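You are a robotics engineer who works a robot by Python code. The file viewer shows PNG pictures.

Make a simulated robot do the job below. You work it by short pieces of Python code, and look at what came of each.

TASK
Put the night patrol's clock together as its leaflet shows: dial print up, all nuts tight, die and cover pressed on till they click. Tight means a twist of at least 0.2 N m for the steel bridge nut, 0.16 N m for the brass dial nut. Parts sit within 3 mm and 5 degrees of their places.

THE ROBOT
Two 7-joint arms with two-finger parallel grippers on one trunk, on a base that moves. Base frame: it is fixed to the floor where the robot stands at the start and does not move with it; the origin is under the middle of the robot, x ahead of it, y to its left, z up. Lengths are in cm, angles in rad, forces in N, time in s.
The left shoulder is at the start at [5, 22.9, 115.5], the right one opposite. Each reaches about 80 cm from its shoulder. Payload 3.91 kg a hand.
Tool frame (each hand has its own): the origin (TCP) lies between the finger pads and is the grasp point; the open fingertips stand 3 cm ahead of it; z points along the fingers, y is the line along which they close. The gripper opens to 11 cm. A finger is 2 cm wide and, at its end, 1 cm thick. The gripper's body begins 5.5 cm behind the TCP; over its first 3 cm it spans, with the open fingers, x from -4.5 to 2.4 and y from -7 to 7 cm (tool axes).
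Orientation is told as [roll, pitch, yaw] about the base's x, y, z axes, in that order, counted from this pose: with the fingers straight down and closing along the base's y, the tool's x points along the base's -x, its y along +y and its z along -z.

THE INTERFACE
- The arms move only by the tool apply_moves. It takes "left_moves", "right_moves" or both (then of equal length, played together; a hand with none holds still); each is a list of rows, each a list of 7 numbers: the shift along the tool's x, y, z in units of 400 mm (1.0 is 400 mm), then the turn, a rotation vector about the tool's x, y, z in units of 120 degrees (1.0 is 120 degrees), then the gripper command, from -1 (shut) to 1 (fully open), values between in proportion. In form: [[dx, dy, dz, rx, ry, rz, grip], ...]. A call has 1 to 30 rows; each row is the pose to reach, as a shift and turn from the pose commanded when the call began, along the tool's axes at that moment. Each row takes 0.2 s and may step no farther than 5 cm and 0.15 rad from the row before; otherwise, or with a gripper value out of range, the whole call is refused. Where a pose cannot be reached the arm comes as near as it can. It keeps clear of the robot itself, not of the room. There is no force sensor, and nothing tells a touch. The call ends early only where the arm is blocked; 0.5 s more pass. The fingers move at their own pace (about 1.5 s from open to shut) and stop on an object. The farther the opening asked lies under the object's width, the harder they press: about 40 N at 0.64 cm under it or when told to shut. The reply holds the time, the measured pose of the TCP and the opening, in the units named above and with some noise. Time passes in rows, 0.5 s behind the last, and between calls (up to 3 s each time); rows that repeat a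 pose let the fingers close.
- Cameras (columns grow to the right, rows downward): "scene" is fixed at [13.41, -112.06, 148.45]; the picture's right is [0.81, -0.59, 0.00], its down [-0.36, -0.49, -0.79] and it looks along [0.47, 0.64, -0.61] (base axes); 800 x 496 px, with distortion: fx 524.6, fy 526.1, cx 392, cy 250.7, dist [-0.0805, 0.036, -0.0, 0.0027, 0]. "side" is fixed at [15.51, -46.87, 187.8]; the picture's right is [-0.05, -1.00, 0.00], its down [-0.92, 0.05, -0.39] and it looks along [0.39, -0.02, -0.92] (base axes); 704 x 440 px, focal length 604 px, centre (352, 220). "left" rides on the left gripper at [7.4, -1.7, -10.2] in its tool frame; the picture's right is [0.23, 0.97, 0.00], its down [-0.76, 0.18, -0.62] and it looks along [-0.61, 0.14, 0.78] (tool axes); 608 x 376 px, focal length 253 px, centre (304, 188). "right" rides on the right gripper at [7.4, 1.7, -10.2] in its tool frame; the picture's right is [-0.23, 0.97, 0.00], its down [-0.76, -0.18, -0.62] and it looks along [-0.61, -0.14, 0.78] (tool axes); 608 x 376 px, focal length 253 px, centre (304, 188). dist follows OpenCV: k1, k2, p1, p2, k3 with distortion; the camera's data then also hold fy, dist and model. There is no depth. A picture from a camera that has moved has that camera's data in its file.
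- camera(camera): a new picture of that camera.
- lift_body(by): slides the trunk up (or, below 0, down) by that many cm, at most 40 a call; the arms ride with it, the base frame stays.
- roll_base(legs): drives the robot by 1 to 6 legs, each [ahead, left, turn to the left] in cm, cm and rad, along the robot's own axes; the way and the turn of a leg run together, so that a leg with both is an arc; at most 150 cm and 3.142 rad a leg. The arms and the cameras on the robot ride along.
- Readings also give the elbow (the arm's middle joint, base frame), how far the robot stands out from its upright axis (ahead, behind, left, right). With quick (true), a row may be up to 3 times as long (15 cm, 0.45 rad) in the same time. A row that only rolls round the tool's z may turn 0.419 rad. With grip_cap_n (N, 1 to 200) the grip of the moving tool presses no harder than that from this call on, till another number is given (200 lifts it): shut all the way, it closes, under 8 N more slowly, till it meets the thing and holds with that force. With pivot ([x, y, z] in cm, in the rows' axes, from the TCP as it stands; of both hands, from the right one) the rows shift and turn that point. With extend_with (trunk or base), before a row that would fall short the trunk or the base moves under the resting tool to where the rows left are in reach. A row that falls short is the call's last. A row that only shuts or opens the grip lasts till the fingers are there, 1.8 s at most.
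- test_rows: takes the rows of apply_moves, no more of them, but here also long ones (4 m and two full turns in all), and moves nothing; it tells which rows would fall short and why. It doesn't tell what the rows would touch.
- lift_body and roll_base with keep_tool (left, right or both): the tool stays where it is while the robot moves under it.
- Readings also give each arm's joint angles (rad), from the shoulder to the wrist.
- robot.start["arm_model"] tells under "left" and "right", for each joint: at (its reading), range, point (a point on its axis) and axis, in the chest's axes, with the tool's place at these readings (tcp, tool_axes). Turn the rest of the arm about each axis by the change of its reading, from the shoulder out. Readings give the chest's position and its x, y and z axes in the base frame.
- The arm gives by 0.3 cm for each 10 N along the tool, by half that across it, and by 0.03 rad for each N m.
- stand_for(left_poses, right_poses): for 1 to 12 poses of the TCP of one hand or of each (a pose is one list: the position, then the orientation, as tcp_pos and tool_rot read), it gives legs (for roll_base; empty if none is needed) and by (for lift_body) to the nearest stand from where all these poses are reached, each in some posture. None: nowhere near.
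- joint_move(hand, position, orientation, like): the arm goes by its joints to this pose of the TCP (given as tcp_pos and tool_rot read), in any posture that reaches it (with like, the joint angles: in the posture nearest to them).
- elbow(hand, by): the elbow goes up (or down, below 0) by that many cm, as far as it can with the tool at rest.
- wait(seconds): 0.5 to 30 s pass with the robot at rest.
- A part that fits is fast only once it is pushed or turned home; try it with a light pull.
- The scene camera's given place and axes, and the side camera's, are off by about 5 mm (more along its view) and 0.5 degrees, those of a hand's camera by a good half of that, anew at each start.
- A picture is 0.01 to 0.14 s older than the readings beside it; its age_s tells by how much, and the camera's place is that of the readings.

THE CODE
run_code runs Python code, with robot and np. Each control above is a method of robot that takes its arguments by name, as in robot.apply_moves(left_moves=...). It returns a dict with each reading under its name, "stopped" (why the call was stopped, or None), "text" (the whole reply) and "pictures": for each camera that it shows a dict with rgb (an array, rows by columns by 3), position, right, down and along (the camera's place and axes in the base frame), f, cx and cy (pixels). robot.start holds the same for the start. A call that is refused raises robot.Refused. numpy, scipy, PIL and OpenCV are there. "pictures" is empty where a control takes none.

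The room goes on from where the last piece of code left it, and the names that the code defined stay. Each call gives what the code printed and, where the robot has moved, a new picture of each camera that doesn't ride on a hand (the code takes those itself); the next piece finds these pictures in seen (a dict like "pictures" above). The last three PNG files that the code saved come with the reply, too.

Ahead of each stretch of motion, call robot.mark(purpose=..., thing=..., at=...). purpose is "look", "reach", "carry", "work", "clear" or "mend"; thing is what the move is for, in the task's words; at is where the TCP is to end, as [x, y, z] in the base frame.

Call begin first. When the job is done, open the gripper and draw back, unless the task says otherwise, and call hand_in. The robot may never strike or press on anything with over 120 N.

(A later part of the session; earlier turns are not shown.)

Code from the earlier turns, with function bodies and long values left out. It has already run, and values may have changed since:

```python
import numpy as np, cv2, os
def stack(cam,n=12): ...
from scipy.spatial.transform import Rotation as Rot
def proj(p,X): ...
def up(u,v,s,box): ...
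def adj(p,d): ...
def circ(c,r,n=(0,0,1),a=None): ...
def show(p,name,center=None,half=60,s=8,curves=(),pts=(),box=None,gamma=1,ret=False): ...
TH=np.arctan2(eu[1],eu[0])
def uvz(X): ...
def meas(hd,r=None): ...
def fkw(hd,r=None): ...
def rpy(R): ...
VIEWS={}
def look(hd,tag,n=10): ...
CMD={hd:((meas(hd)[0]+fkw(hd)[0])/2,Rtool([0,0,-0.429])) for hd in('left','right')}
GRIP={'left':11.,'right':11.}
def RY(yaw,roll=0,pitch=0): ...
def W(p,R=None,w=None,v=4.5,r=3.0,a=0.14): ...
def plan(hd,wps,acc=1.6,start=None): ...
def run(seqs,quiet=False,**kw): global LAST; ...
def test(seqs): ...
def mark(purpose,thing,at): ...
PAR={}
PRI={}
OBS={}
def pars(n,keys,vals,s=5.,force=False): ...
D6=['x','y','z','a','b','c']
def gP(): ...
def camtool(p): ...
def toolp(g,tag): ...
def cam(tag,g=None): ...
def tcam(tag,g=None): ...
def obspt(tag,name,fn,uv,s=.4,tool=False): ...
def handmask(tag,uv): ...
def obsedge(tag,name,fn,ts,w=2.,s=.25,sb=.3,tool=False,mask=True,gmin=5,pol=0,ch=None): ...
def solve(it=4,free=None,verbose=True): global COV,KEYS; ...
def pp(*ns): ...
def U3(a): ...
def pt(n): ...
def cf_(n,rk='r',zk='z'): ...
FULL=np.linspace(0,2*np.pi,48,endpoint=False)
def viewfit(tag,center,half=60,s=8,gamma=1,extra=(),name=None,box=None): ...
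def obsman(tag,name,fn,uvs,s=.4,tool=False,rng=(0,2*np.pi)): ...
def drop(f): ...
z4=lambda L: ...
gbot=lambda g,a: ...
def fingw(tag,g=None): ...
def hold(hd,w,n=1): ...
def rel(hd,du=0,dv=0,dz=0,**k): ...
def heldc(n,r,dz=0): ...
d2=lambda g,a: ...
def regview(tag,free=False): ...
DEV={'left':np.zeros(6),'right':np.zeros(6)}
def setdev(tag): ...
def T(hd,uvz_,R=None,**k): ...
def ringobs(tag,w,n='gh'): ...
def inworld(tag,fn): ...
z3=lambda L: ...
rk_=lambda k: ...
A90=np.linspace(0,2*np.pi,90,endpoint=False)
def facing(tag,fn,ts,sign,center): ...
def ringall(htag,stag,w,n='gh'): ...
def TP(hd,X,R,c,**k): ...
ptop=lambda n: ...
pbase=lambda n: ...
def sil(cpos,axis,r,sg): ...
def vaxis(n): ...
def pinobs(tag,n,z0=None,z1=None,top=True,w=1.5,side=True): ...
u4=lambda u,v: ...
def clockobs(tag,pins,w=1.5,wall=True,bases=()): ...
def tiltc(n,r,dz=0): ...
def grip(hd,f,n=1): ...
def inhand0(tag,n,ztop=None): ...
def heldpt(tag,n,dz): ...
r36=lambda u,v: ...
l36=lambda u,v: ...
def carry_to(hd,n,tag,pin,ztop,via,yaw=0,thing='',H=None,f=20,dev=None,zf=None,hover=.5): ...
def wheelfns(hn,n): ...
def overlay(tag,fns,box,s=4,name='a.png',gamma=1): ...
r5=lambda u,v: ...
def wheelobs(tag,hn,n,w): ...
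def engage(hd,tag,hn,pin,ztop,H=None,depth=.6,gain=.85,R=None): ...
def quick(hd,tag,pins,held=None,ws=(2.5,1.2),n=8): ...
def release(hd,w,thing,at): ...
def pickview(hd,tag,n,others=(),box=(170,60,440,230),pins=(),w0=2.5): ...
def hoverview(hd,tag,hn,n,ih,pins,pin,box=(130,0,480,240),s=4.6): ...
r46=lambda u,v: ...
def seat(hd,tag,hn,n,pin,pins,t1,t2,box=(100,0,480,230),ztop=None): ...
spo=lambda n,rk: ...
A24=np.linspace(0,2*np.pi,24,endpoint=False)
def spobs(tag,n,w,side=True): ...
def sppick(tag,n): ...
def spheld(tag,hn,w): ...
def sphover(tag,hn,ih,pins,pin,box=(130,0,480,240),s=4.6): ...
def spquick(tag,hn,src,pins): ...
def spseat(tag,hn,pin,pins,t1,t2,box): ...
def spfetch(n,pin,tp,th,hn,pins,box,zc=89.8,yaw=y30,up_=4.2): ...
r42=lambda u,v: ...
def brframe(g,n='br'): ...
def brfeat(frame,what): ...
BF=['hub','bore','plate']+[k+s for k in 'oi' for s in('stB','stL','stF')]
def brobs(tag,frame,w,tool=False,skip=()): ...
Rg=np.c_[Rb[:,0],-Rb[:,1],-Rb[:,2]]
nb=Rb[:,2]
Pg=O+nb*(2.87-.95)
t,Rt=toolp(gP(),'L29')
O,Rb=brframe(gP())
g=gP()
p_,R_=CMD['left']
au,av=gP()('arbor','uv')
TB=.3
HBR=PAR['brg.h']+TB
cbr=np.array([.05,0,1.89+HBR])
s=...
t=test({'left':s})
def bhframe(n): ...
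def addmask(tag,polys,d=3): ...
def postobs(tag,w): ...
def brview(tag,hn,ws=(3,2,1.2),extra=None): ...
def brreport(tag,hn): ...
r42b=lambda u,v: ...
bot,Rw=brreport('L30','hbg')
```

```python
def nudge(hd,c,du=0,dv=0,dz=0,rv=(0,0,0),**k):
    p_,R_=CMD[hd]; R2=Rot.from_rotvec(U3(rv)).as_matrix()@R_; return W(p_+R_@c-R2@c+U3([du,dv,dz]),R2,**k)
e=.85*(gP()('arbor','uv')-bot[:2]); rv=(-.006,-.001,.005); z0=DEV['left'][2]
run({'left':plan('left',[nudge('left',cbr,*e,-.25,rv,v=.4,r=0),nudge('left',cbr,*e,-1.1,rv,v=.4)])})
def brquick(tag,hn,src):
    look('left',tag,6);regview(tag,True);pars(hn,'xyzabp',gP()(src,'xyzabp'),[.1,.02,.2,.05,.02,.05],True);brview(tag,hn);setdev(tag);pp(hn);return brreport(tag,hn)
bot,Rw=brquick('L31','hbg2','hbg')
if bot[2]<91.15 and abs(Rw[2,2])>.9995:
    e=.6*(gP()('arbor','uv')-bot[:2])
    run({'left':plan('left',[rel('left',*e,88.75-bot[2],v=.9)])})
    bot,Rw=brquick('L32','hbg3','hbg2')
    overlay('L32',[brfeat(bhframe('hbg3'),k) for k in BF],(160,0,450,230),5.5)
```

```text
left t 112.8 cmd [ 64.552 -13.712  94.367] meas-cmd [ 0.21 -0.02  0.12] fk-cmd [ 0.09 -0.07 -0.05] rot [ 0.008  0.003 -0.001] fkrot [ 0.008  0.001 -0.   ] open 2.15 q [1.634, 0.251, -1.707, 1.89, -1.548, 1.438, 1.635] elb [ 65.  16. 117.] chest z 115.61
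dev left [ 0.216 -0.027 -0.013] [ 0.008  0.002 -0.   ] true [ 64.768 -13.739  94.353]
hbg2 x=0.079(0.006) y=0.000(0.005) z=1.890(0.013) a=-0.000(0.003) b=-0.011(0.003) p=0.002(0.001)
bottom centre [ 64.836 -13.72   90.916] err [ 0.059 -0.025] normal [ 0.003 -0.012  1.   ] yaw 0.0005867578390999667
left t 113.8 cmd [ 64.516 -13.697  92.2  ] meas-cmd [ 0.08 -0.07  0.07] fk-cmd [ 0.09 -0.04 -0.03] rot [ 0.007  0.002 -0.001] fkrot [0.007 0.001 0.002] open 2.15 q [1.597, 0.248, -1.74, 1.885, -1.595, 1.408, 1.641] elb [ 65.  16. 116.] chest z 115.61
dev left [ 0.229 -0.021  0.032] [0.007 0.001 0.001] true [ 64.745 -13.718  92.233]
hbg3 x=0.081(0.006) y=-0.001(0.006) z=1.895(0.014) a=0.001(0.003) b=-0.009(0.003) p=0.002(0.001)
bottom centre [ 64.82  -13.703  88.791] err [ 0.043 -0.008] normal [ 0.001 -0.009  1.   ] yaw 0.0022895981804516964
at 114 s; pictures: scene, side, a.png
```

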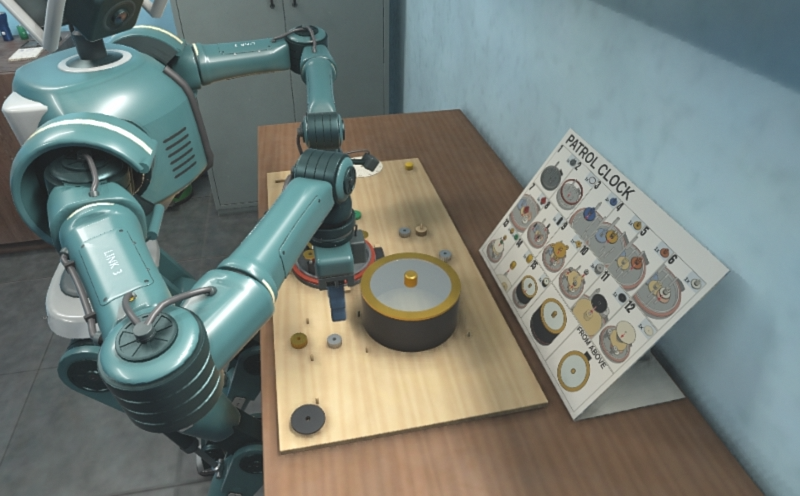

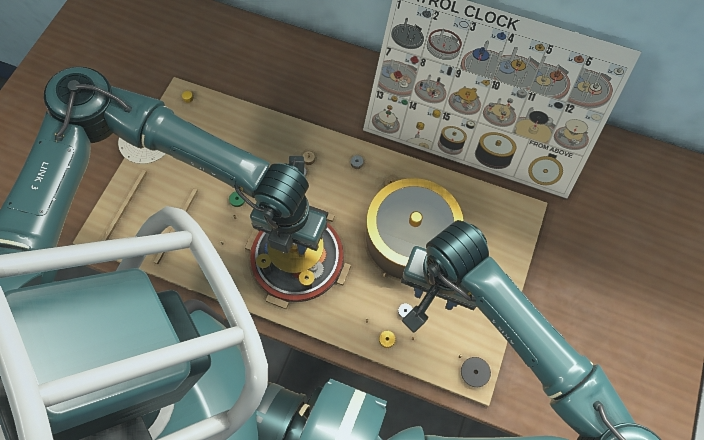

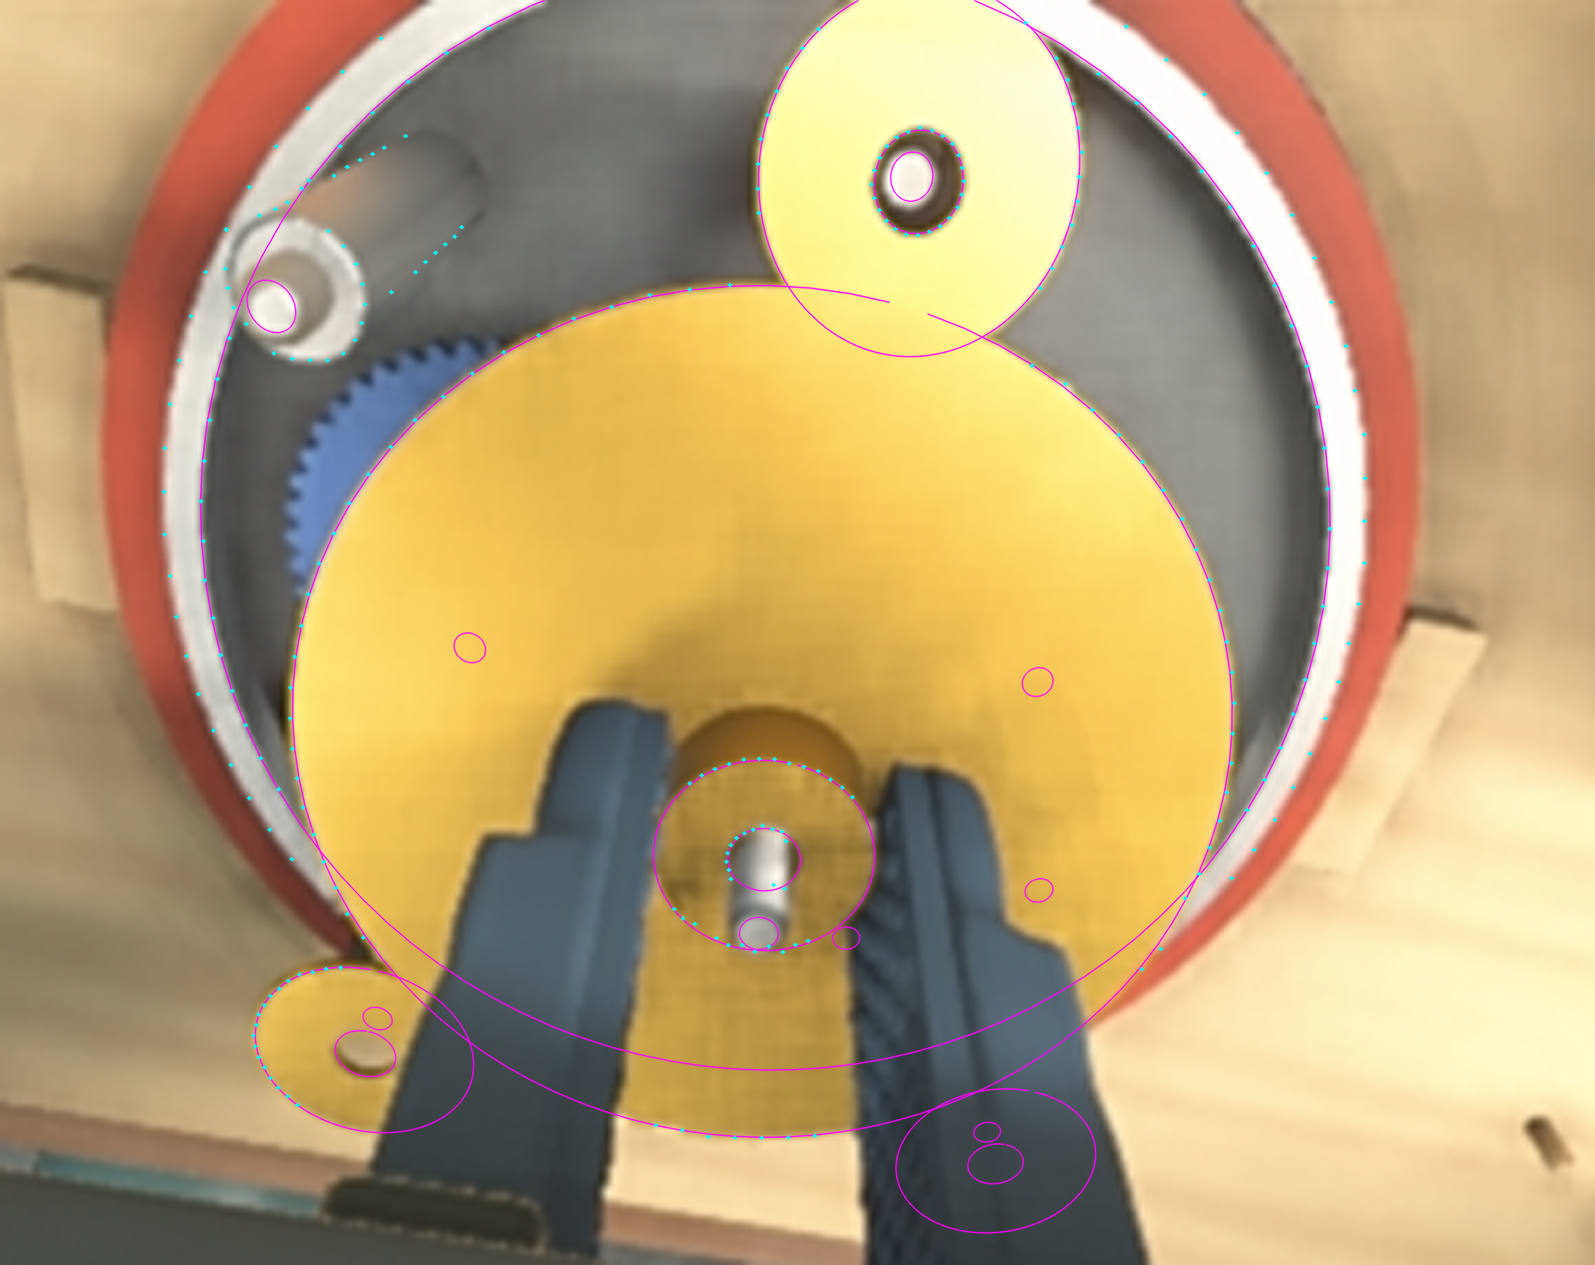

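```python
run({'left':plan('left',[rel('left',-.03,0,86.98-bot[2],v=.4)])})
bot,Rw=brquick('L33','hbg4','hbg3')
overlay('L33',[brfeat(bhframe('hbg4'),k) for k in BF],(160,0,450,230),5)
show(adj(stack('side',6),gP()('S',D6)),'b.png',U3([64.8,-13.7,87]),60,9);
```

```text
left t 115.0 cmd [ 64.486 -13.697  90.39 ] meas-cmd [ 0.16 -0.07  0.06] fk-cmd [ 0.17 -0.06  0.06] rot [ 0.005  0.003 -0.001] fkrot [0.004 0.002 0.003] open 2.15 q [1.567, 0.244, -1.766, 1.874, -1.632, 1.382, 1.641] elb [ 65.  16. 115.] chest z 115.62
dev left [ 0.241 -0.025  0.057] [0.005 0.002 0.001] true [ 64.727 -13.722  90.446]
hbg4 x=0.081(0.007) y=-0.005(0.005) z=1.892(0.015) a=-0.003(0.004) b=-0.006(0.003) p=0.002(0.001)
bottom centre [ 64.798 -13.714  87.007] err [ 0.021 -0.019] normal [ 0.005 -0.004  1.   ] yaw 0.002312628452126874
at 115 s; pictures: scene, side, a.png, b.png
```

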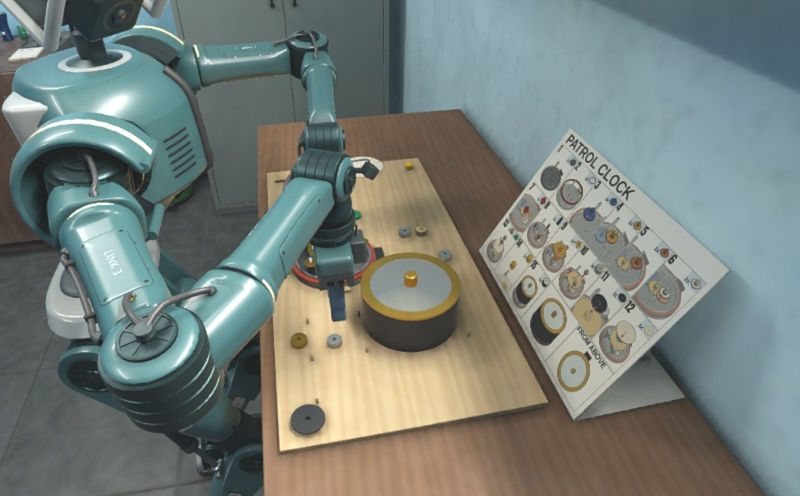

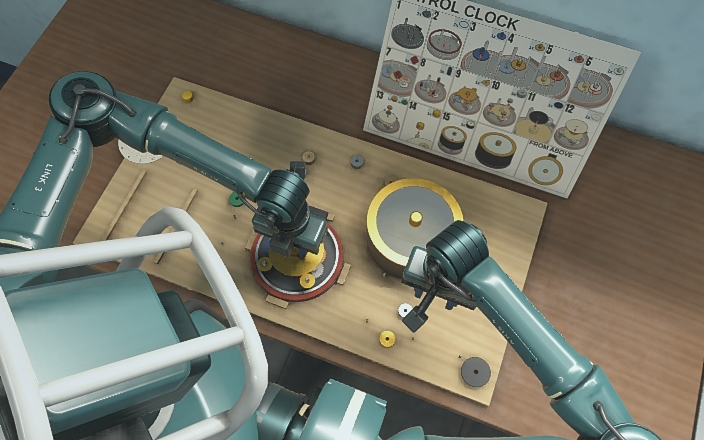

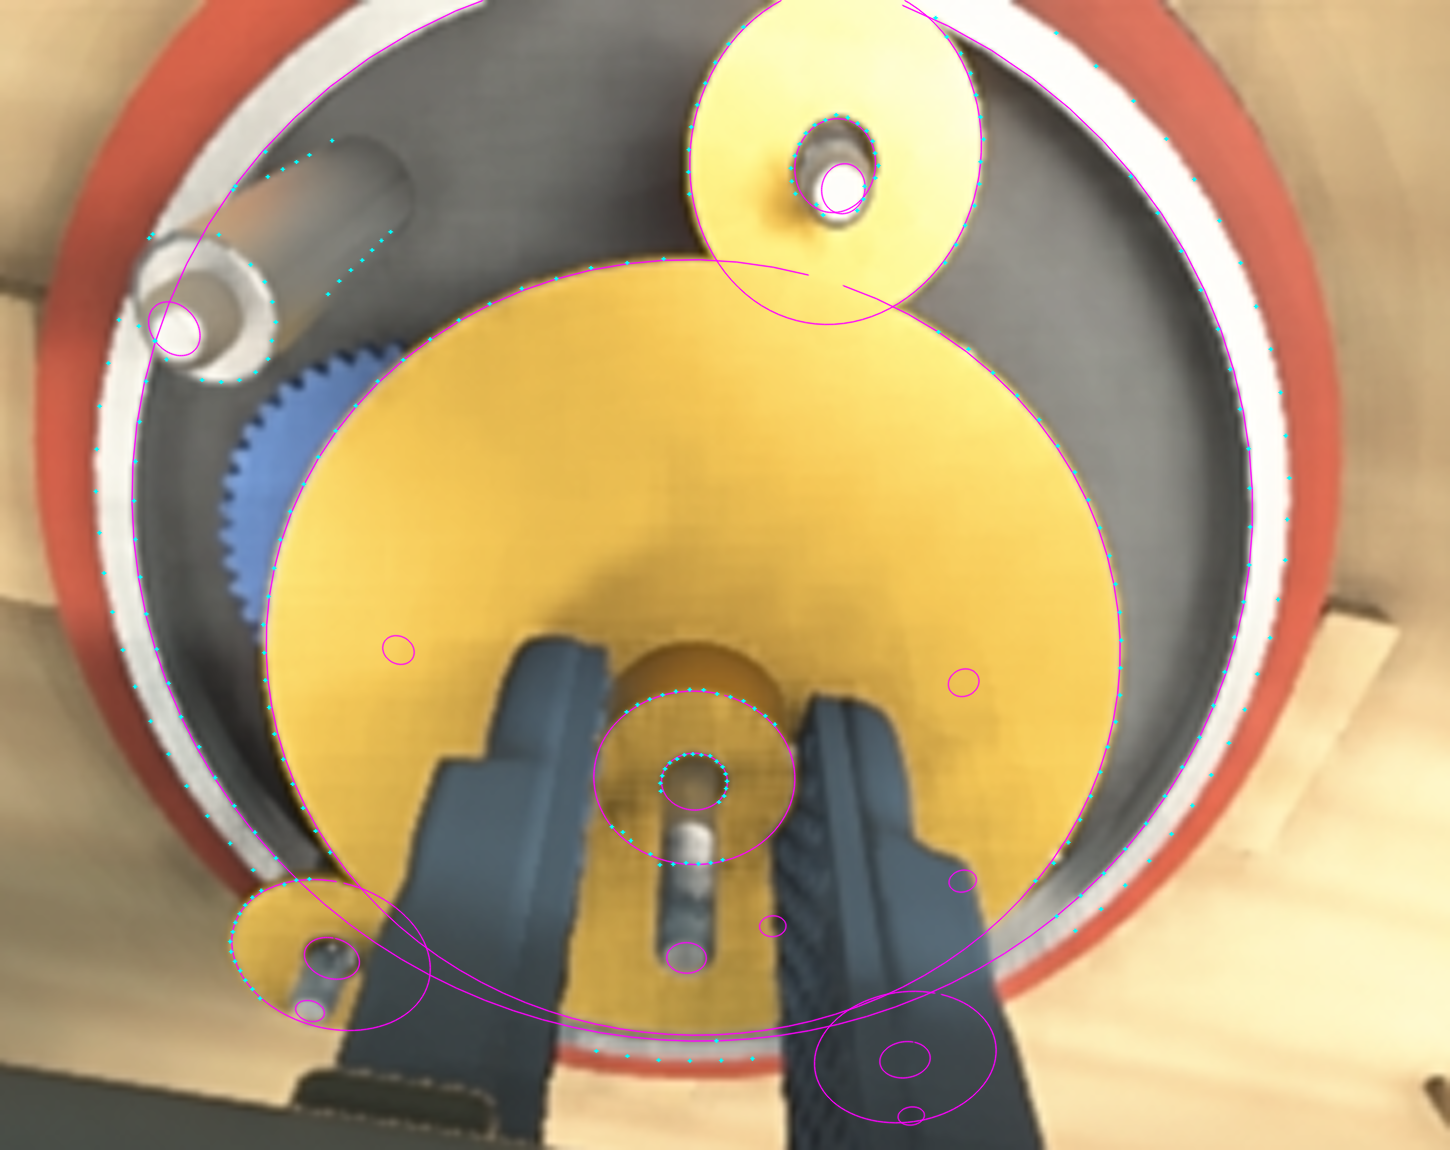

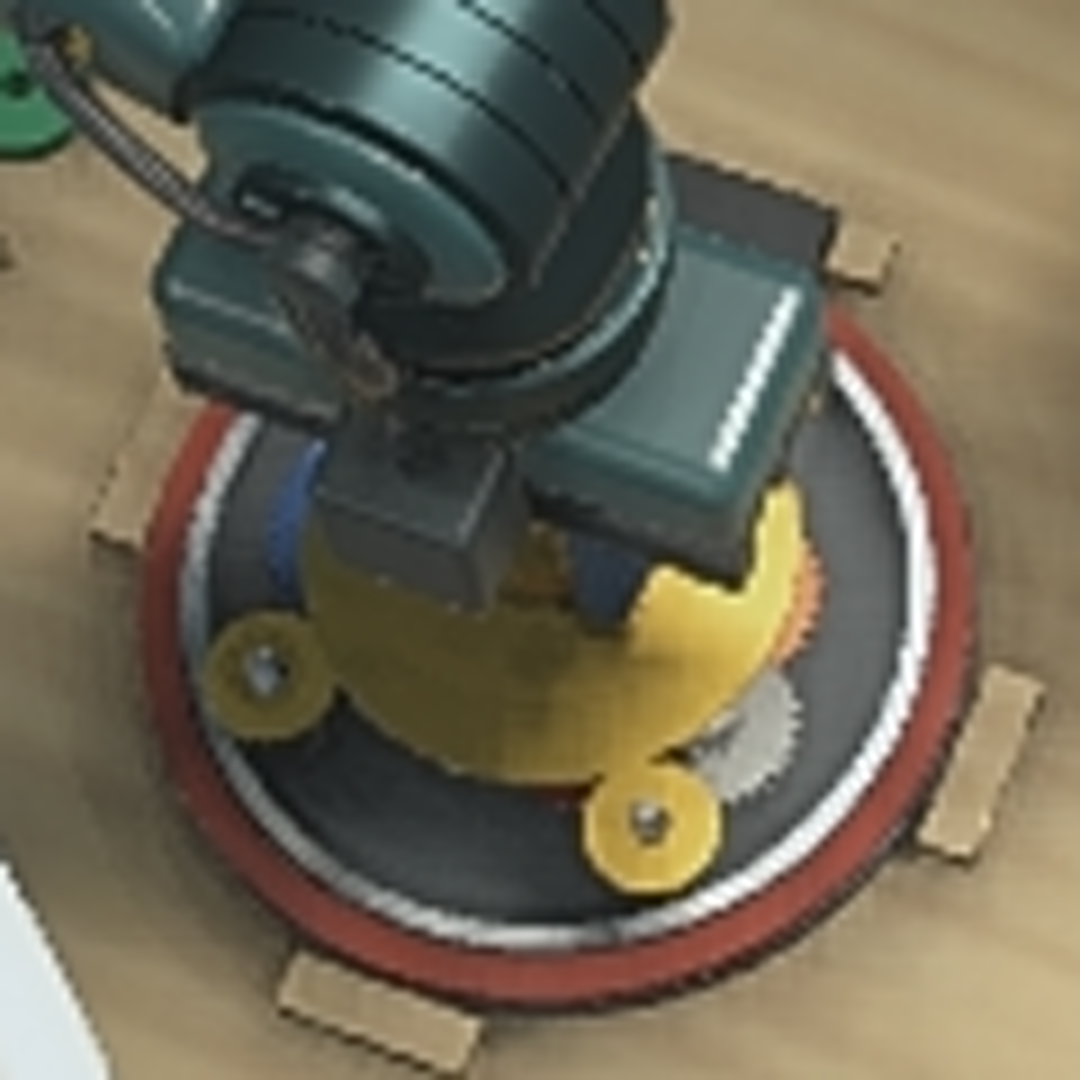

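```python
for t in('L31','L32','L33'): drop(lambda k:k[0]==t and k[1]=='brbore')
pars('nut',['ro','ri','h'],[1.25,.3,1.1],[.1,.05,.1])
OBS['nut','h']=lambda g:(np.array([g(n+'.z') for n in('snut1','snut2','snut3')])-g('bz')-g('nut.h'))/.015
nc=lambda n,rk,kind='nut':(lambda g,a:circ(U3(g(n,'uvz')),g(kind+'.'+rk),(0,0,1),a+TH))
def nutobs(tag,n,w,kind='nut'):
    obsedge(tag,n+'o',nc(n,'ro',kind),A90,w,s=.5);obsedge(tag,n+'i',nc(n,'ri',kind),A24,w,s=.35,sb=.6,mask=False)
r32=lambda u,v:up(u,v,3.2,(120,0))
for n,uv in dict(snut3=(711,235),black=(123,150),snut2=(1545,563)).items(): obspt('R19','p'+n,pt(n),r32(*uv),.4)
for w in(1.5,1.):
    for tag,n in(('L8','snut1'),('R19','snut3'),('L26','snut2'),('R4','snut1')): nutobs(tag,n,w)
    obsedge('R19','black',cf_('black'),A90,2*w);obsedge('R19','wallri',cf_('clk','ri','zw'),A90,2*w)
    solve(1,verbose=False)
pp('nut','snut1','snut2','snut3','black','bnut','bz')
u_,v_,z_=gP()('snut1','uvz'); yn=np.radians(200); ZG=PAR['bz']+.2+2.87
DEV['left']=np.r_[U3([.18,-.04,.03]),.003,0.001,0]
GRIP['left']=3.0
s=plan('left',[rel('left',0,0,5,v=2.5,r=.8),T('left',(u_,v_,94),RY(yn),w=3.9,r=3.5),T('left',(u_,v_,ZG),v=1.5)])
if 'every row' in test({'left':s}):
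    release('left',3.0,'bridge',CMD['left'][0]+[0,0,5])
    mark('reach','steel bridge nut',U3([u_,v_,ZG]))
    run({'left':s})
def nutpick(hd,tag,n,kind='nut',box=(150,30,440,230)):
    look(hd,tag);regview(tag)
    for w in(4,2.5,1.2): nutobs(tag,n,w,kind);solve(2,free=['v'+tag+'.',n+'.'],verbose=False)
    pp(n);setdev(tag);g=gP();t,Rt=toolp(g,tag);c=Rt.T@(U3(g(n,'uvz'))-t);print('in tool',c)
    viewfit(tag,None,s=5,box=box,extra=[nc(n,'ro',kind)(g,A90),circ(U3([*g(n,'uv'),PAR['bz']]),PAR[kind+'.ro'])],name='a.png');return c
c=nutpick('left','L34','snut1')
```

```text
nut ro=1.226(0.017) ri=0.292(0.024) h=1.125(0.032)
snut1 u=80.665(0.022) v=-7.395(0.015) z=84.326(0.030)
snut2 u=86.812(0.031) v=-16.736(0.018) z=84.326(0.031)
snut3 u=62.322(0.017) v=-35.350(0.018) z=84.319(0.031)
black u=56.732(0.018) v=-49.890(0.018) z=84.159(0.035) r=2.509(0.015)
bnut u=56.529(0.036) v=-34.091(0.037) z=84.299(0.058)
bz =83.198(0.031)
13 rows: every row is in reach
left t 118.7 cmd [80.485 -7.355 86.238] meas-cmd [ 0.06  0.1  -0.02] fk-cmd [ 0.1   0.17 -0.07] rot [-0.002 -0.001  0.   ] fkrot [-0.001 -0.     0.001] open 3.86 q [1.466, 0.281, -1.768, 1.312, -1.613, 1.323, 1.395] elb [ 64.  17. 112.] chest z 116.04
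snut1 u=80.658(0.013) v=-7.389(0.010) z=84.332(0.012)
dev left [ 0.111  0.048 -0.017] [-0.001 -0.     0.   ] true [80.596 -7.307 86.221]
in tool [0.028 0.091 1.889]
at 119 s; pictures: scene, side, a.png
```

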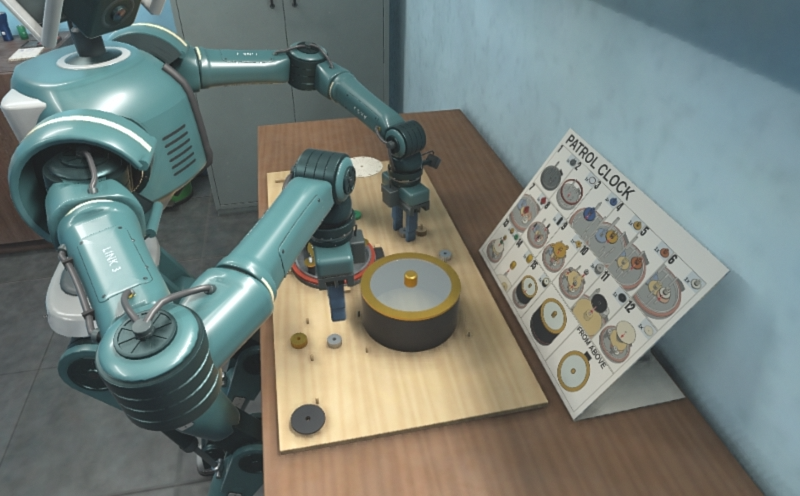

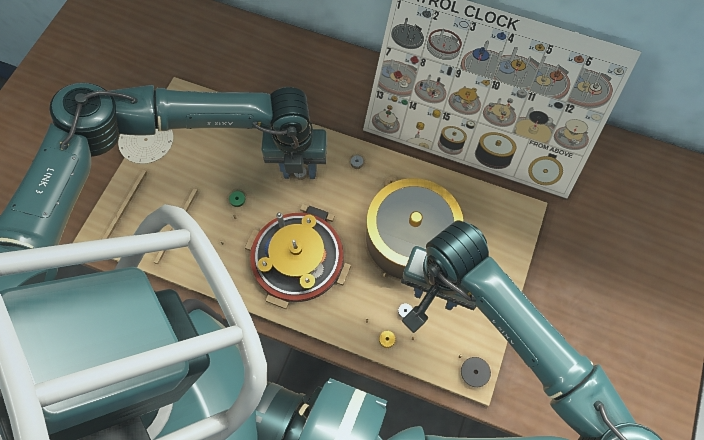

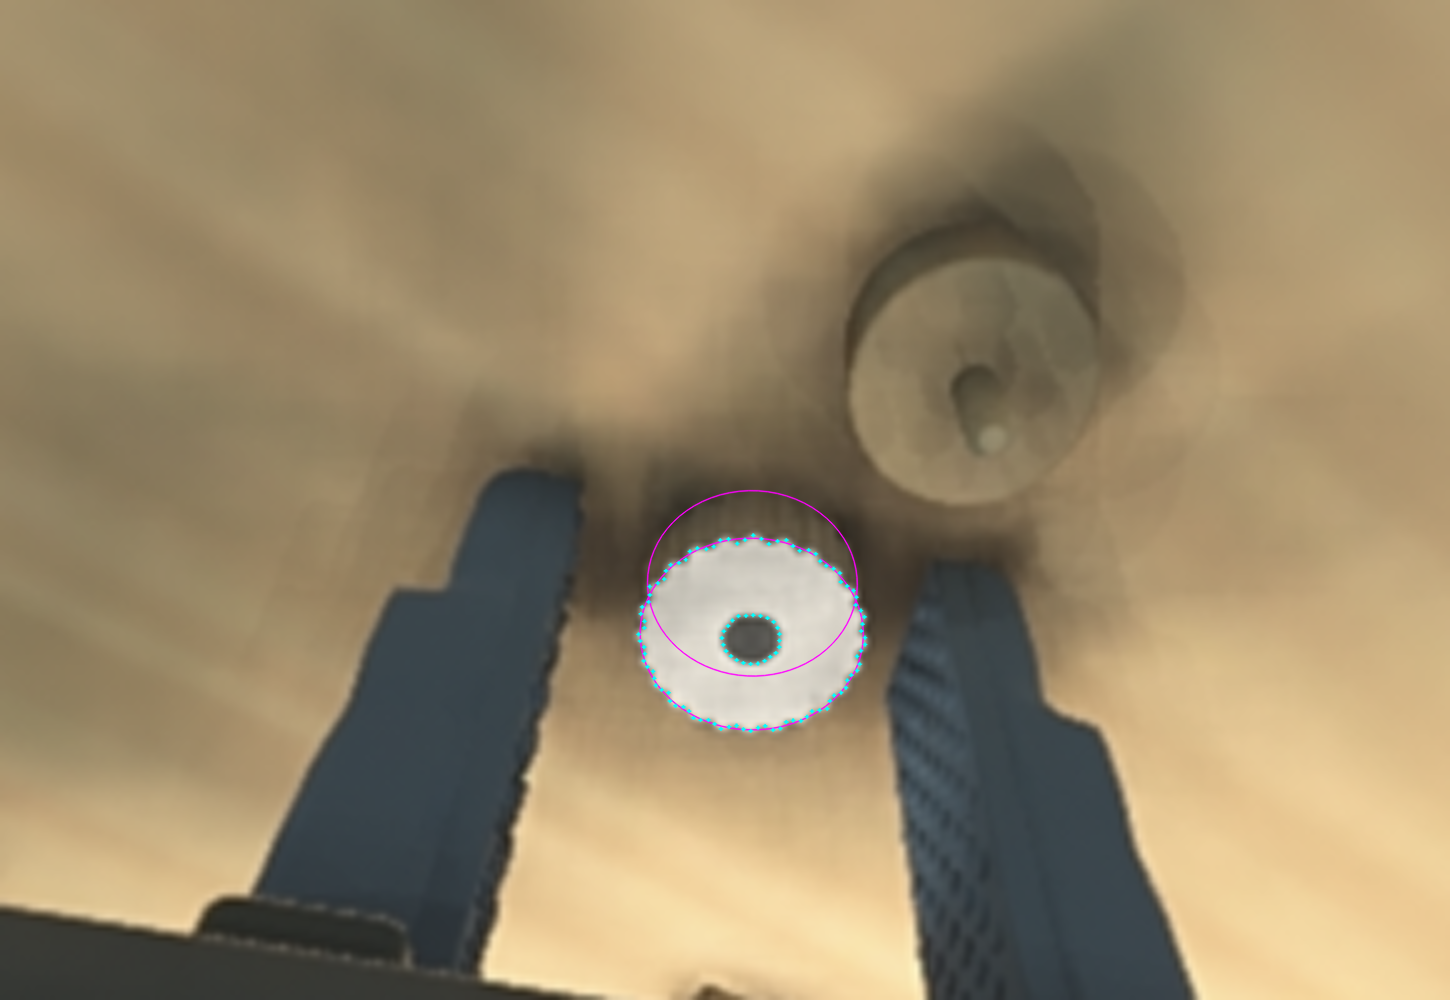

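```python
HN=PAR['nut.h']; pu,pv=gP()('stL','uv'); Y0=np.radians(243)
ih=carry_to('left','snut1','L34','stL',PAR['pin.zs'],[(80.6,-7.4,92.6,np.radians(208),dict(v=3,r=3)),(pu,pv,92.4,Y0,dict(r=1.5))],yaw=Y0,thing='steel bridge nut',H=HN,f=25,dev=np.r_[U3([.13,0,.03]),0,.001,0])
pars('bs',['u','v','z','a','b','psi'],[*gP()('arbor','uv'),88.55,0,0,0],[.05,.05,.1,.003,.003,.01],True)
bsframe=lambda g:brframe(g,'bs')
def nutheld(tag,hn,w,kind='nut'):
    obsedge(tag,'no',heldc(hn,lambda g:g(kind+'.ro')),A90,w,tool=True,s=.5);obsedge(tag,'ni',heldc(hn,lambda g:g(kind+'.ri')),A24,w,tool=True,mask=False,s=.35,sb=.6)
def sceneobs(tag,w,extra=()):
    g=gP(); p=cam(tag); old=addmask(tag,list(extra),2)
    brobs(tag,bsframe,w,skip=('bore','istB','istL','istF','hub')); 
    pinobs(tag,'arbor',89,91.2,True,w)
    addmask(tag,[proj(p,brfeat(bsframe,k)(g,A90)) for k in('plate','ostB','ostL','ostF')])
    obsedge(tag,'wallri',cf_('clk','ri','zw'),A90,w);obsedge(tag,'wallro',cf_('clk','ro','zw'),A90,w)
    VIEWS[tag]['mask']=old; obsedge(tag,'postsh',cf_('post','rs','zs'),A24,w,s=.35)
def nutview(hd,tag,hn,ih,kind='nut',free=False,sig=(.1,.02,.05,.015,.005),box=None,n=8,H=None,bs=True,scene=None):
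    H=H or PAR[kind+'.h']; look(hd,tag,n);regview(tag,free);pars(hn,'xyzab',ih,list(sig),True)
    for w in(3,2,1.2):
        nutheld(tag,hn,w,kind); r_=PAR[kind+'.ro']
        (scene or sceneobs)(tag,w,[proj(tcam(tag),np.r_[heldc(hn,r_)(gP(),A24),heldc(hn,r_,H)(gP(),A24)])])
        solve(2,free=['v'+tag+'.',hn+'.']+(['bs.'] if bs else []),verbose=False)
    pp(hn);setdev(tag);X=heldpt(tag,hn,H)[1];print('bottom',X)
    if box: overlay(tag,(heldc(hn,r_),heldc(hn,r_,H)),box,4)
    return X
X=nutview('left','L35','n1',ih,box=(90,0,530,240));pp('bs','stL')
```

```text
inhand [ 0.028  0.     1.889 -0.001  0.   ]
left t 119.8 cmd [80.485 -7.355 86.238] meas-cmd [ 0.05  0.12 -0.02] fk-cmd [ 0.06  0.12 -0.08] rot [-0.002 -0.003 -0.002] fkrot [-0.001  0.    -0.   ] open 2.31 q [1.466, 0.281, -1.768, 1.314, -1.613, 1.323, 1.396] elb [ 64.  17. 112.] chest z 116.04
left t 122.6 cmd [60.114 -9.727 91.881] meas-cmd [ 0.24 -0.04  0.08] fk-cmd [0.13 0.02 0.  ] rot [ 0.004 -0.002  0.003] fkrot [ 0.002 -0.003  0.003] open 2.3 q [1.607, 0.365, -1.777, 2.122, -1.646, 1.393, 2.862] elb [ 64.  19. 117.] chest z 115.79
n1 x=0.021(0.028) y=-0.004(0.009) z=1.896(0.045) a=0.003(0.014) b=-0.000(0.005)
dev left [0.189 0.018 0.002] [ 0.002 -0.002  0.003] true [60.302 -9.71  91.883]
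bottom [60.315 -9.676 88.863]
bs u=64.810(0.010) v=-13.671(0.018) z=88.587(0.029) a=0.001(0.002) b=0.001(0.003) psi=-0.003(0.002)
stL u=60.256(-1.000) v=-9.703(-1.000)
at 123 s; pictures: scene, side, a.png
```

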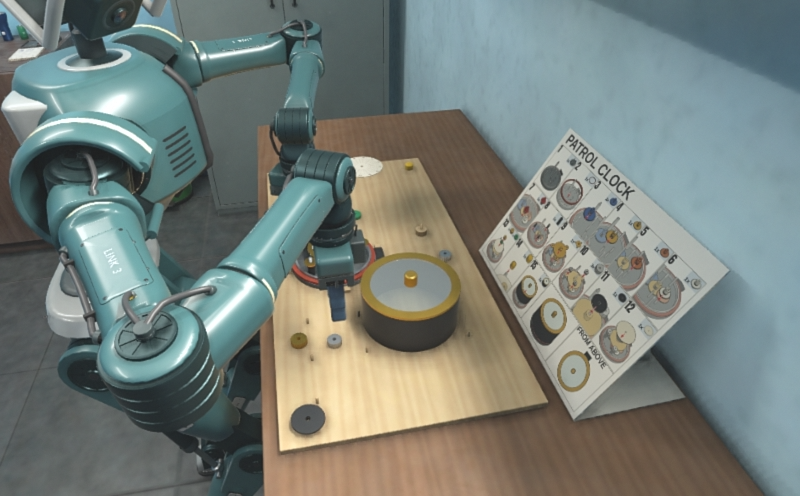

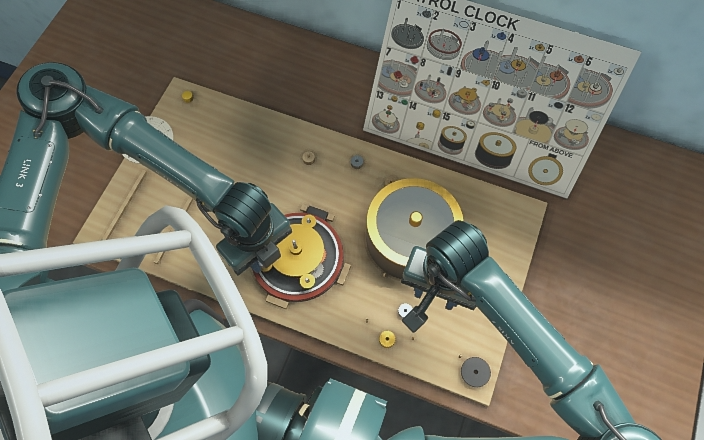

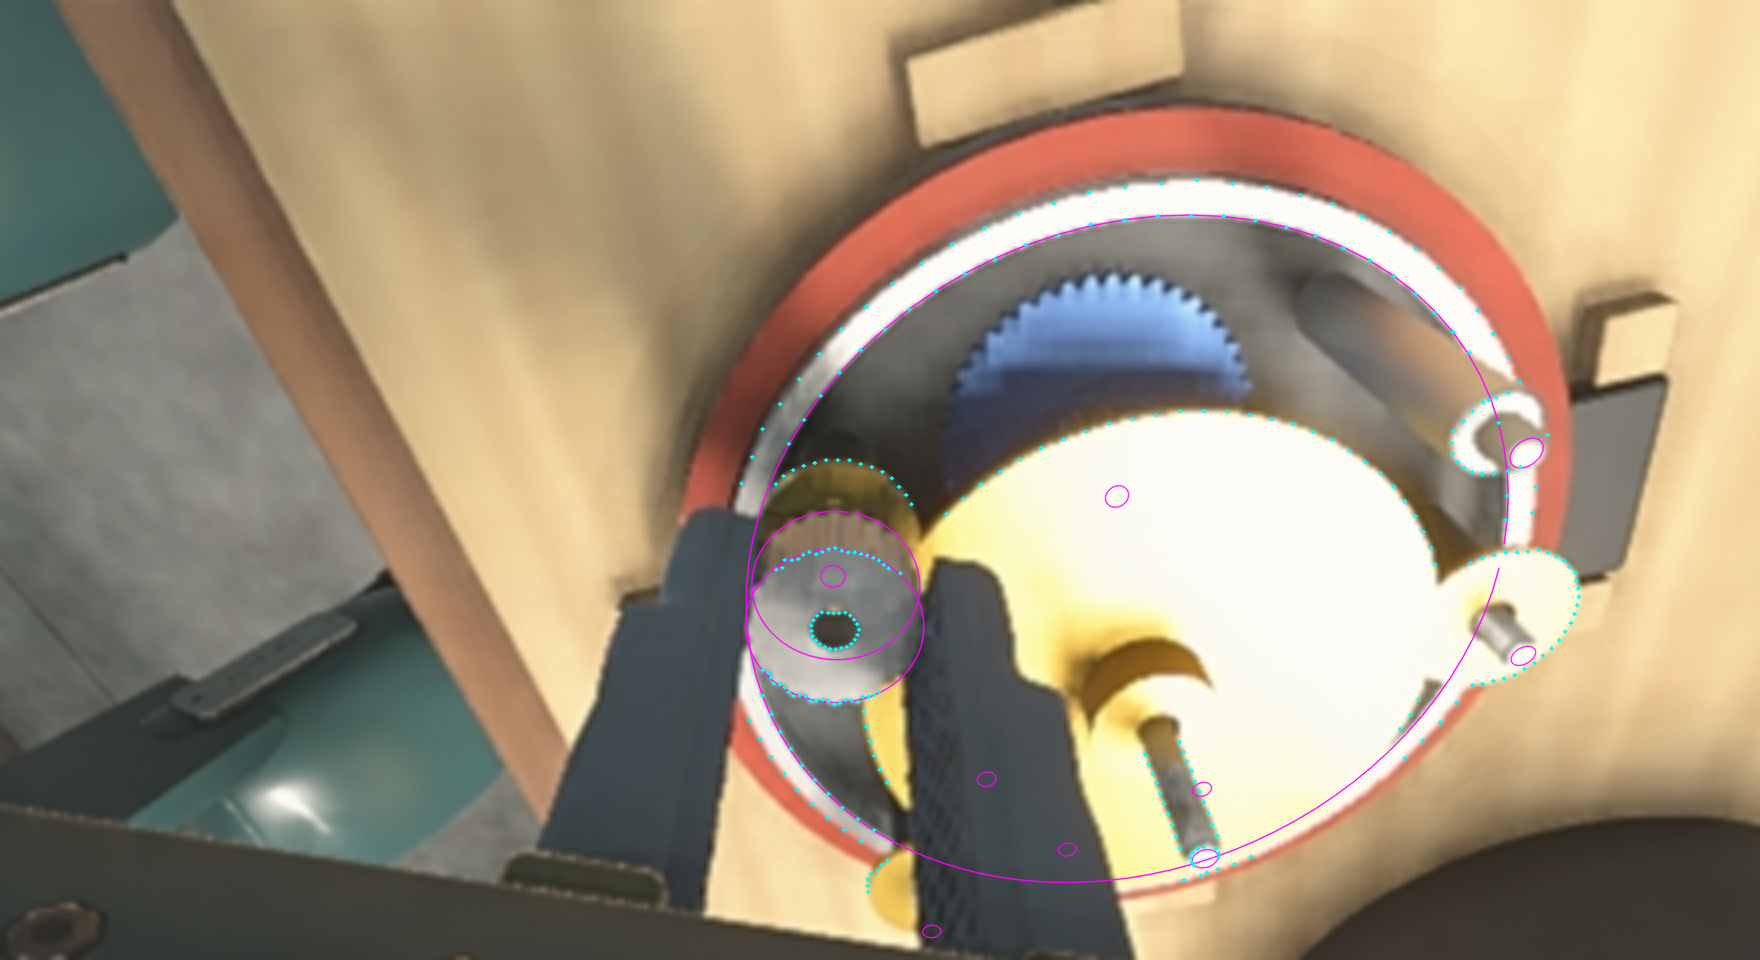

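```python
engage('left','L35','n1','stL',PAR['pin.zs'],H=HN,depth=.55)
X=nutview('left','L36','n1b',gP()('n1','xyzab'),free=True,sig=(.1,.02,.2,.05,.01),bs=False)
```

```text
corr [-0.05  -0.023]
left t 123.7 cmd [60.063 -9.75  90.865] meas-cmd [ 0.18 -0.14 -0.15] fk-cmd [ 0.11  0.05 -0.12] rot [ 0.003 -0.001  0.003] fkrot [ 0.003 -0.003  0.003] open 2.31 q [1.587, 0.361, -1.798, 2.117, -1.676, 1.379, 2.866] elb [ 64.  19. 116.] chest z 115.78
n1b x=0.014(0.060) y=-0.006(0.012) z=1.937(0.100) a=0.004(0.029) b=-0.000(0.010)
dev left [ 0.191  0.031 -0.103] [ 0.003 -0.003  0.003] true [60.254 -9.719 90.762]
bottom [60.264 -9.688 87.7  ]
at 124 s; pictures: scene, side
```

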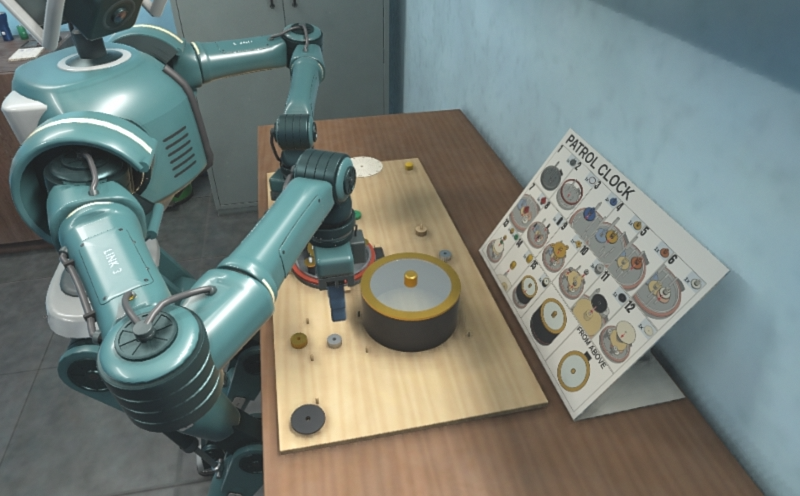

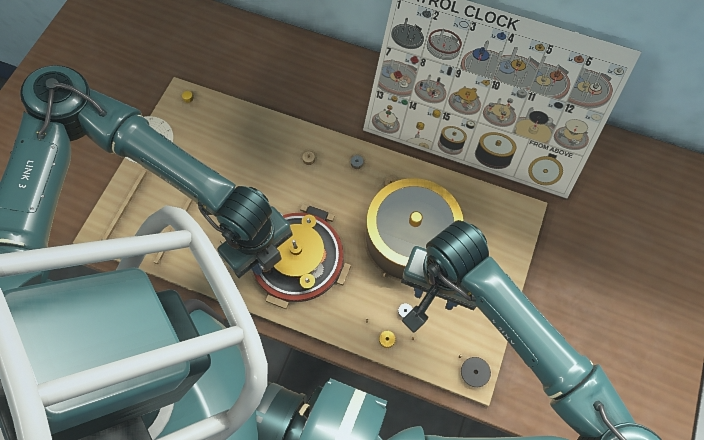

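```python
run({'left':plan('left',[rel('left',0,0,-.5,v=.25)])})
X=nutview('left','L37','n1c',gP()('n1','xyzab'),free=True,sig=(.03,.02,.03,.05,.01),bs=False,box=(190,60,530,260))
```

```text
left t 124.3 cmd [60.063 -9.75  90.365] meas-cmd [ 0.18 -0.14  0.35] fk-cmd [0.1  0.06 0.37] rot [ 0.002 -0.004  0.001] fkrot [ 0.003 -0.003  0.003] open 2.31 q [1.585, 0.361, -1.798, 2.115, -1.677, 1.379, 2.864] elb [ 64.  19. 116.] chest z 115.81
n1c x=0.032(0.016) y=-0.009(0.008) z=1.904(0.026) a=0.008(0.026) b=-0.000(0.010)
dev left [ 0.153 -0.103  0.05 ] [ 0.002 -0.001  0.002] true [60.216 -9.853 90.416]
bottom [60.229 -9.805 87.386]
at 124 s; pictures: scene, side, a.png
```

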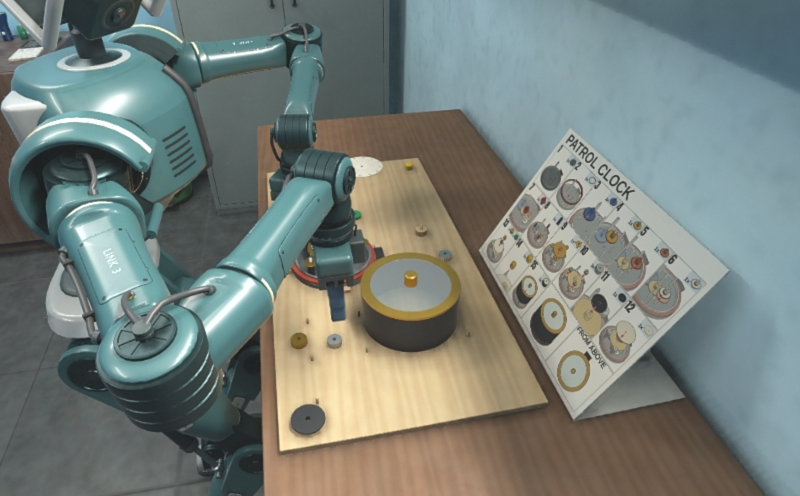

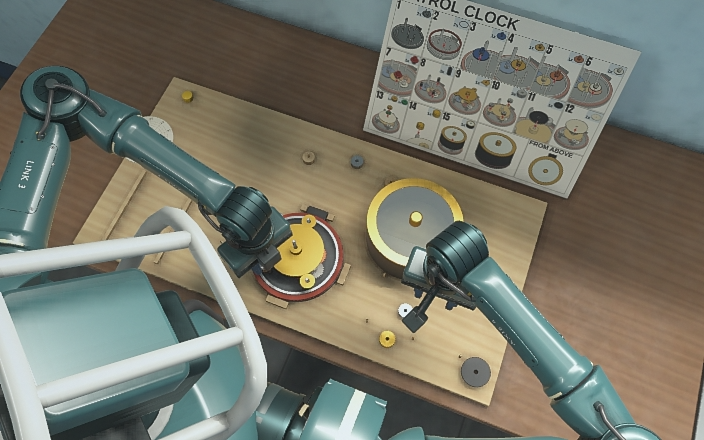

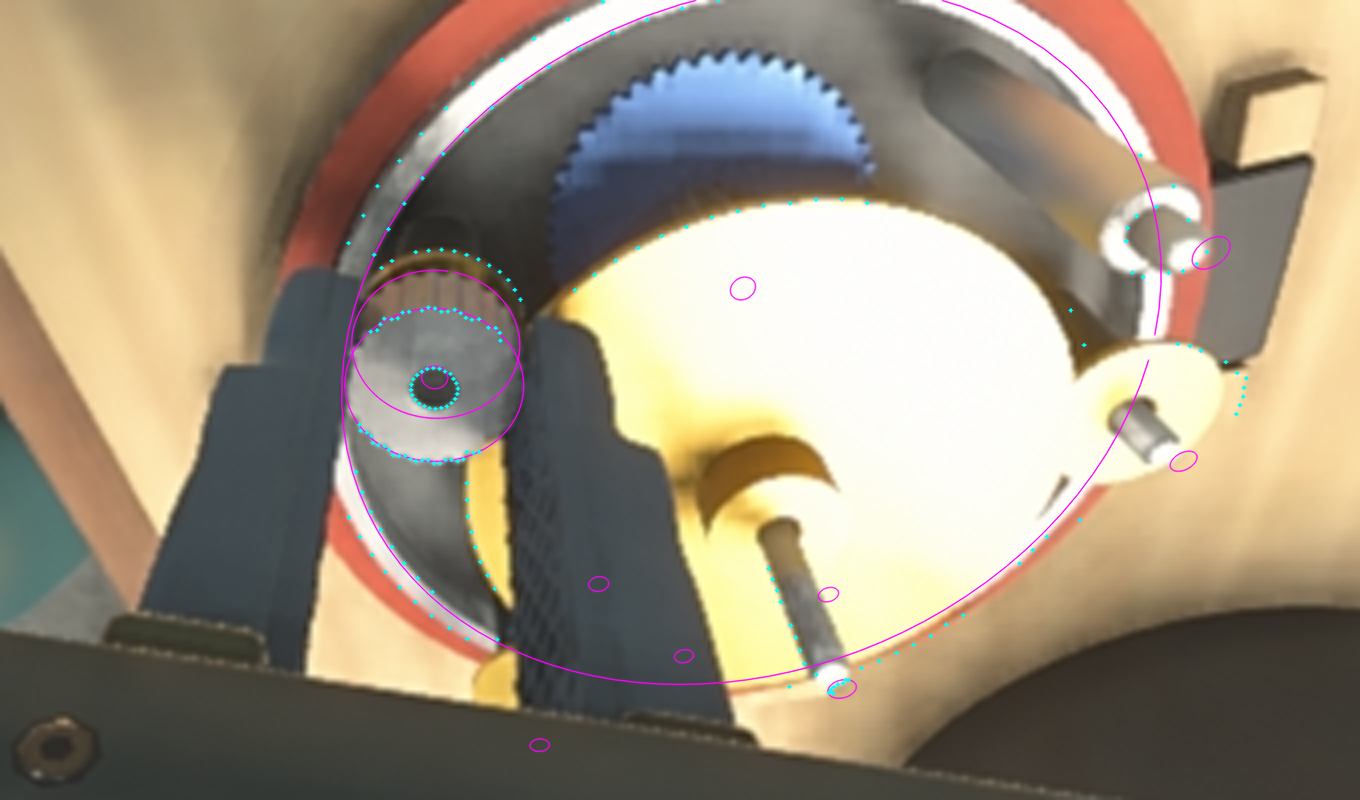

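```python
_regview=regview
def regview(tag,free=False):
    _regview(tag,free); p=VIEWS[tag]; o=gP()('o'+p['hand'],D6)
    t=(p['meas'][0]+p['fk'][0]+camtool(p)[0])/3; rv=np.mean([Rot.from_matrix(R@p['cmd'][1].T).as_rotvec() for R in(p['meas'][1],p['fk'][1],camtool(p)[1])],0)
    for k,v in zip(D6,np.r_[t-p['cmd'][0],rv]-o):
        PAR['v'+tag+'.'+k]=v
        if free: PRI['v'+tag+'.'+k]=(v,PRI['v'+tag+'.'+k][1])
for t in('L36','L37'): drop(lambda k:k[0]==t)
def twistseq(hd,ang,step=.3,dz=0):
    p_,R_=CMD[hd]; n=max(2,int(np.ceil(abs(ang)/step))+1); w=np.ones(n);w[0]=w[-1]=.5; f=np.cumsum(w)/w.sum()
    return [(p_+np.array([0,0,dz*x]),R_@Rot.from_rotvec([0,0,ang*x]).as_matrix(),GRIP[hd]) for x in f]
def yawlag(hd):
    return np.array([Rot.from_matrix(R@CMD[hd][1].T).as_rotvec()[2] for R in(meas(hd)[1],fkw(hd)[1])])
def yawof(R): return np.degrees(rpy(R)[2]-TH)
def nutcheck(hd,tag,hn,src,kind='nut',box=(130,0,480,260),scene=None):
    X=nutview(hd,tag,hn,gP()(src,'xyzab'),kind,free=True,sig=(.05,.02,.04,.05,.01),bs=False,box=box,scene=scene); drop(lambda k:k[0]==tag)
    print('yaw',round(yawof(CMD[hd][1]),1),'lag',yawlag(hd),'TCP z',round((meas(hd)[0][2]+fkw(hd)[0][2])/2,3)); return X
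mark('work','steel bridge nut',CMD['left'][0])
run({'left':twistseq('left',np.radians(120))})
X=nutcheck('left','L38','n1d','n1')
```

```text
left t 126.3 cmd [60.063 -9.75  90.365] meas-cmd [0.11 0.   0.47] fk-cmd [0.03 0.07 0.32] rot [ 0.    -0.002  0.003] fkrot [ 0.002 -0.003  0.003] open 2.31 q [1.656, 0.347, -1.859, 2.117, -1.639, 1.312, 0.775] elb [ 64.  19. 118.] chest z 115.62
n1d x=0.030(0.022) y=-0.012(0.008) z=1.905(0.035) a=0.001(0.026) b=-0.000(0.010)
dev left [0.182 0.072 0.383] [ 0.002 -0.002  0.001] true [60.245 -9.679 90.749]
bottom [60.279 -9.69  87.719]
yaw 123.0 lag [0.003 0.003] TCP z 90.764
at 126 s; pictures: scene, side, a.png
```

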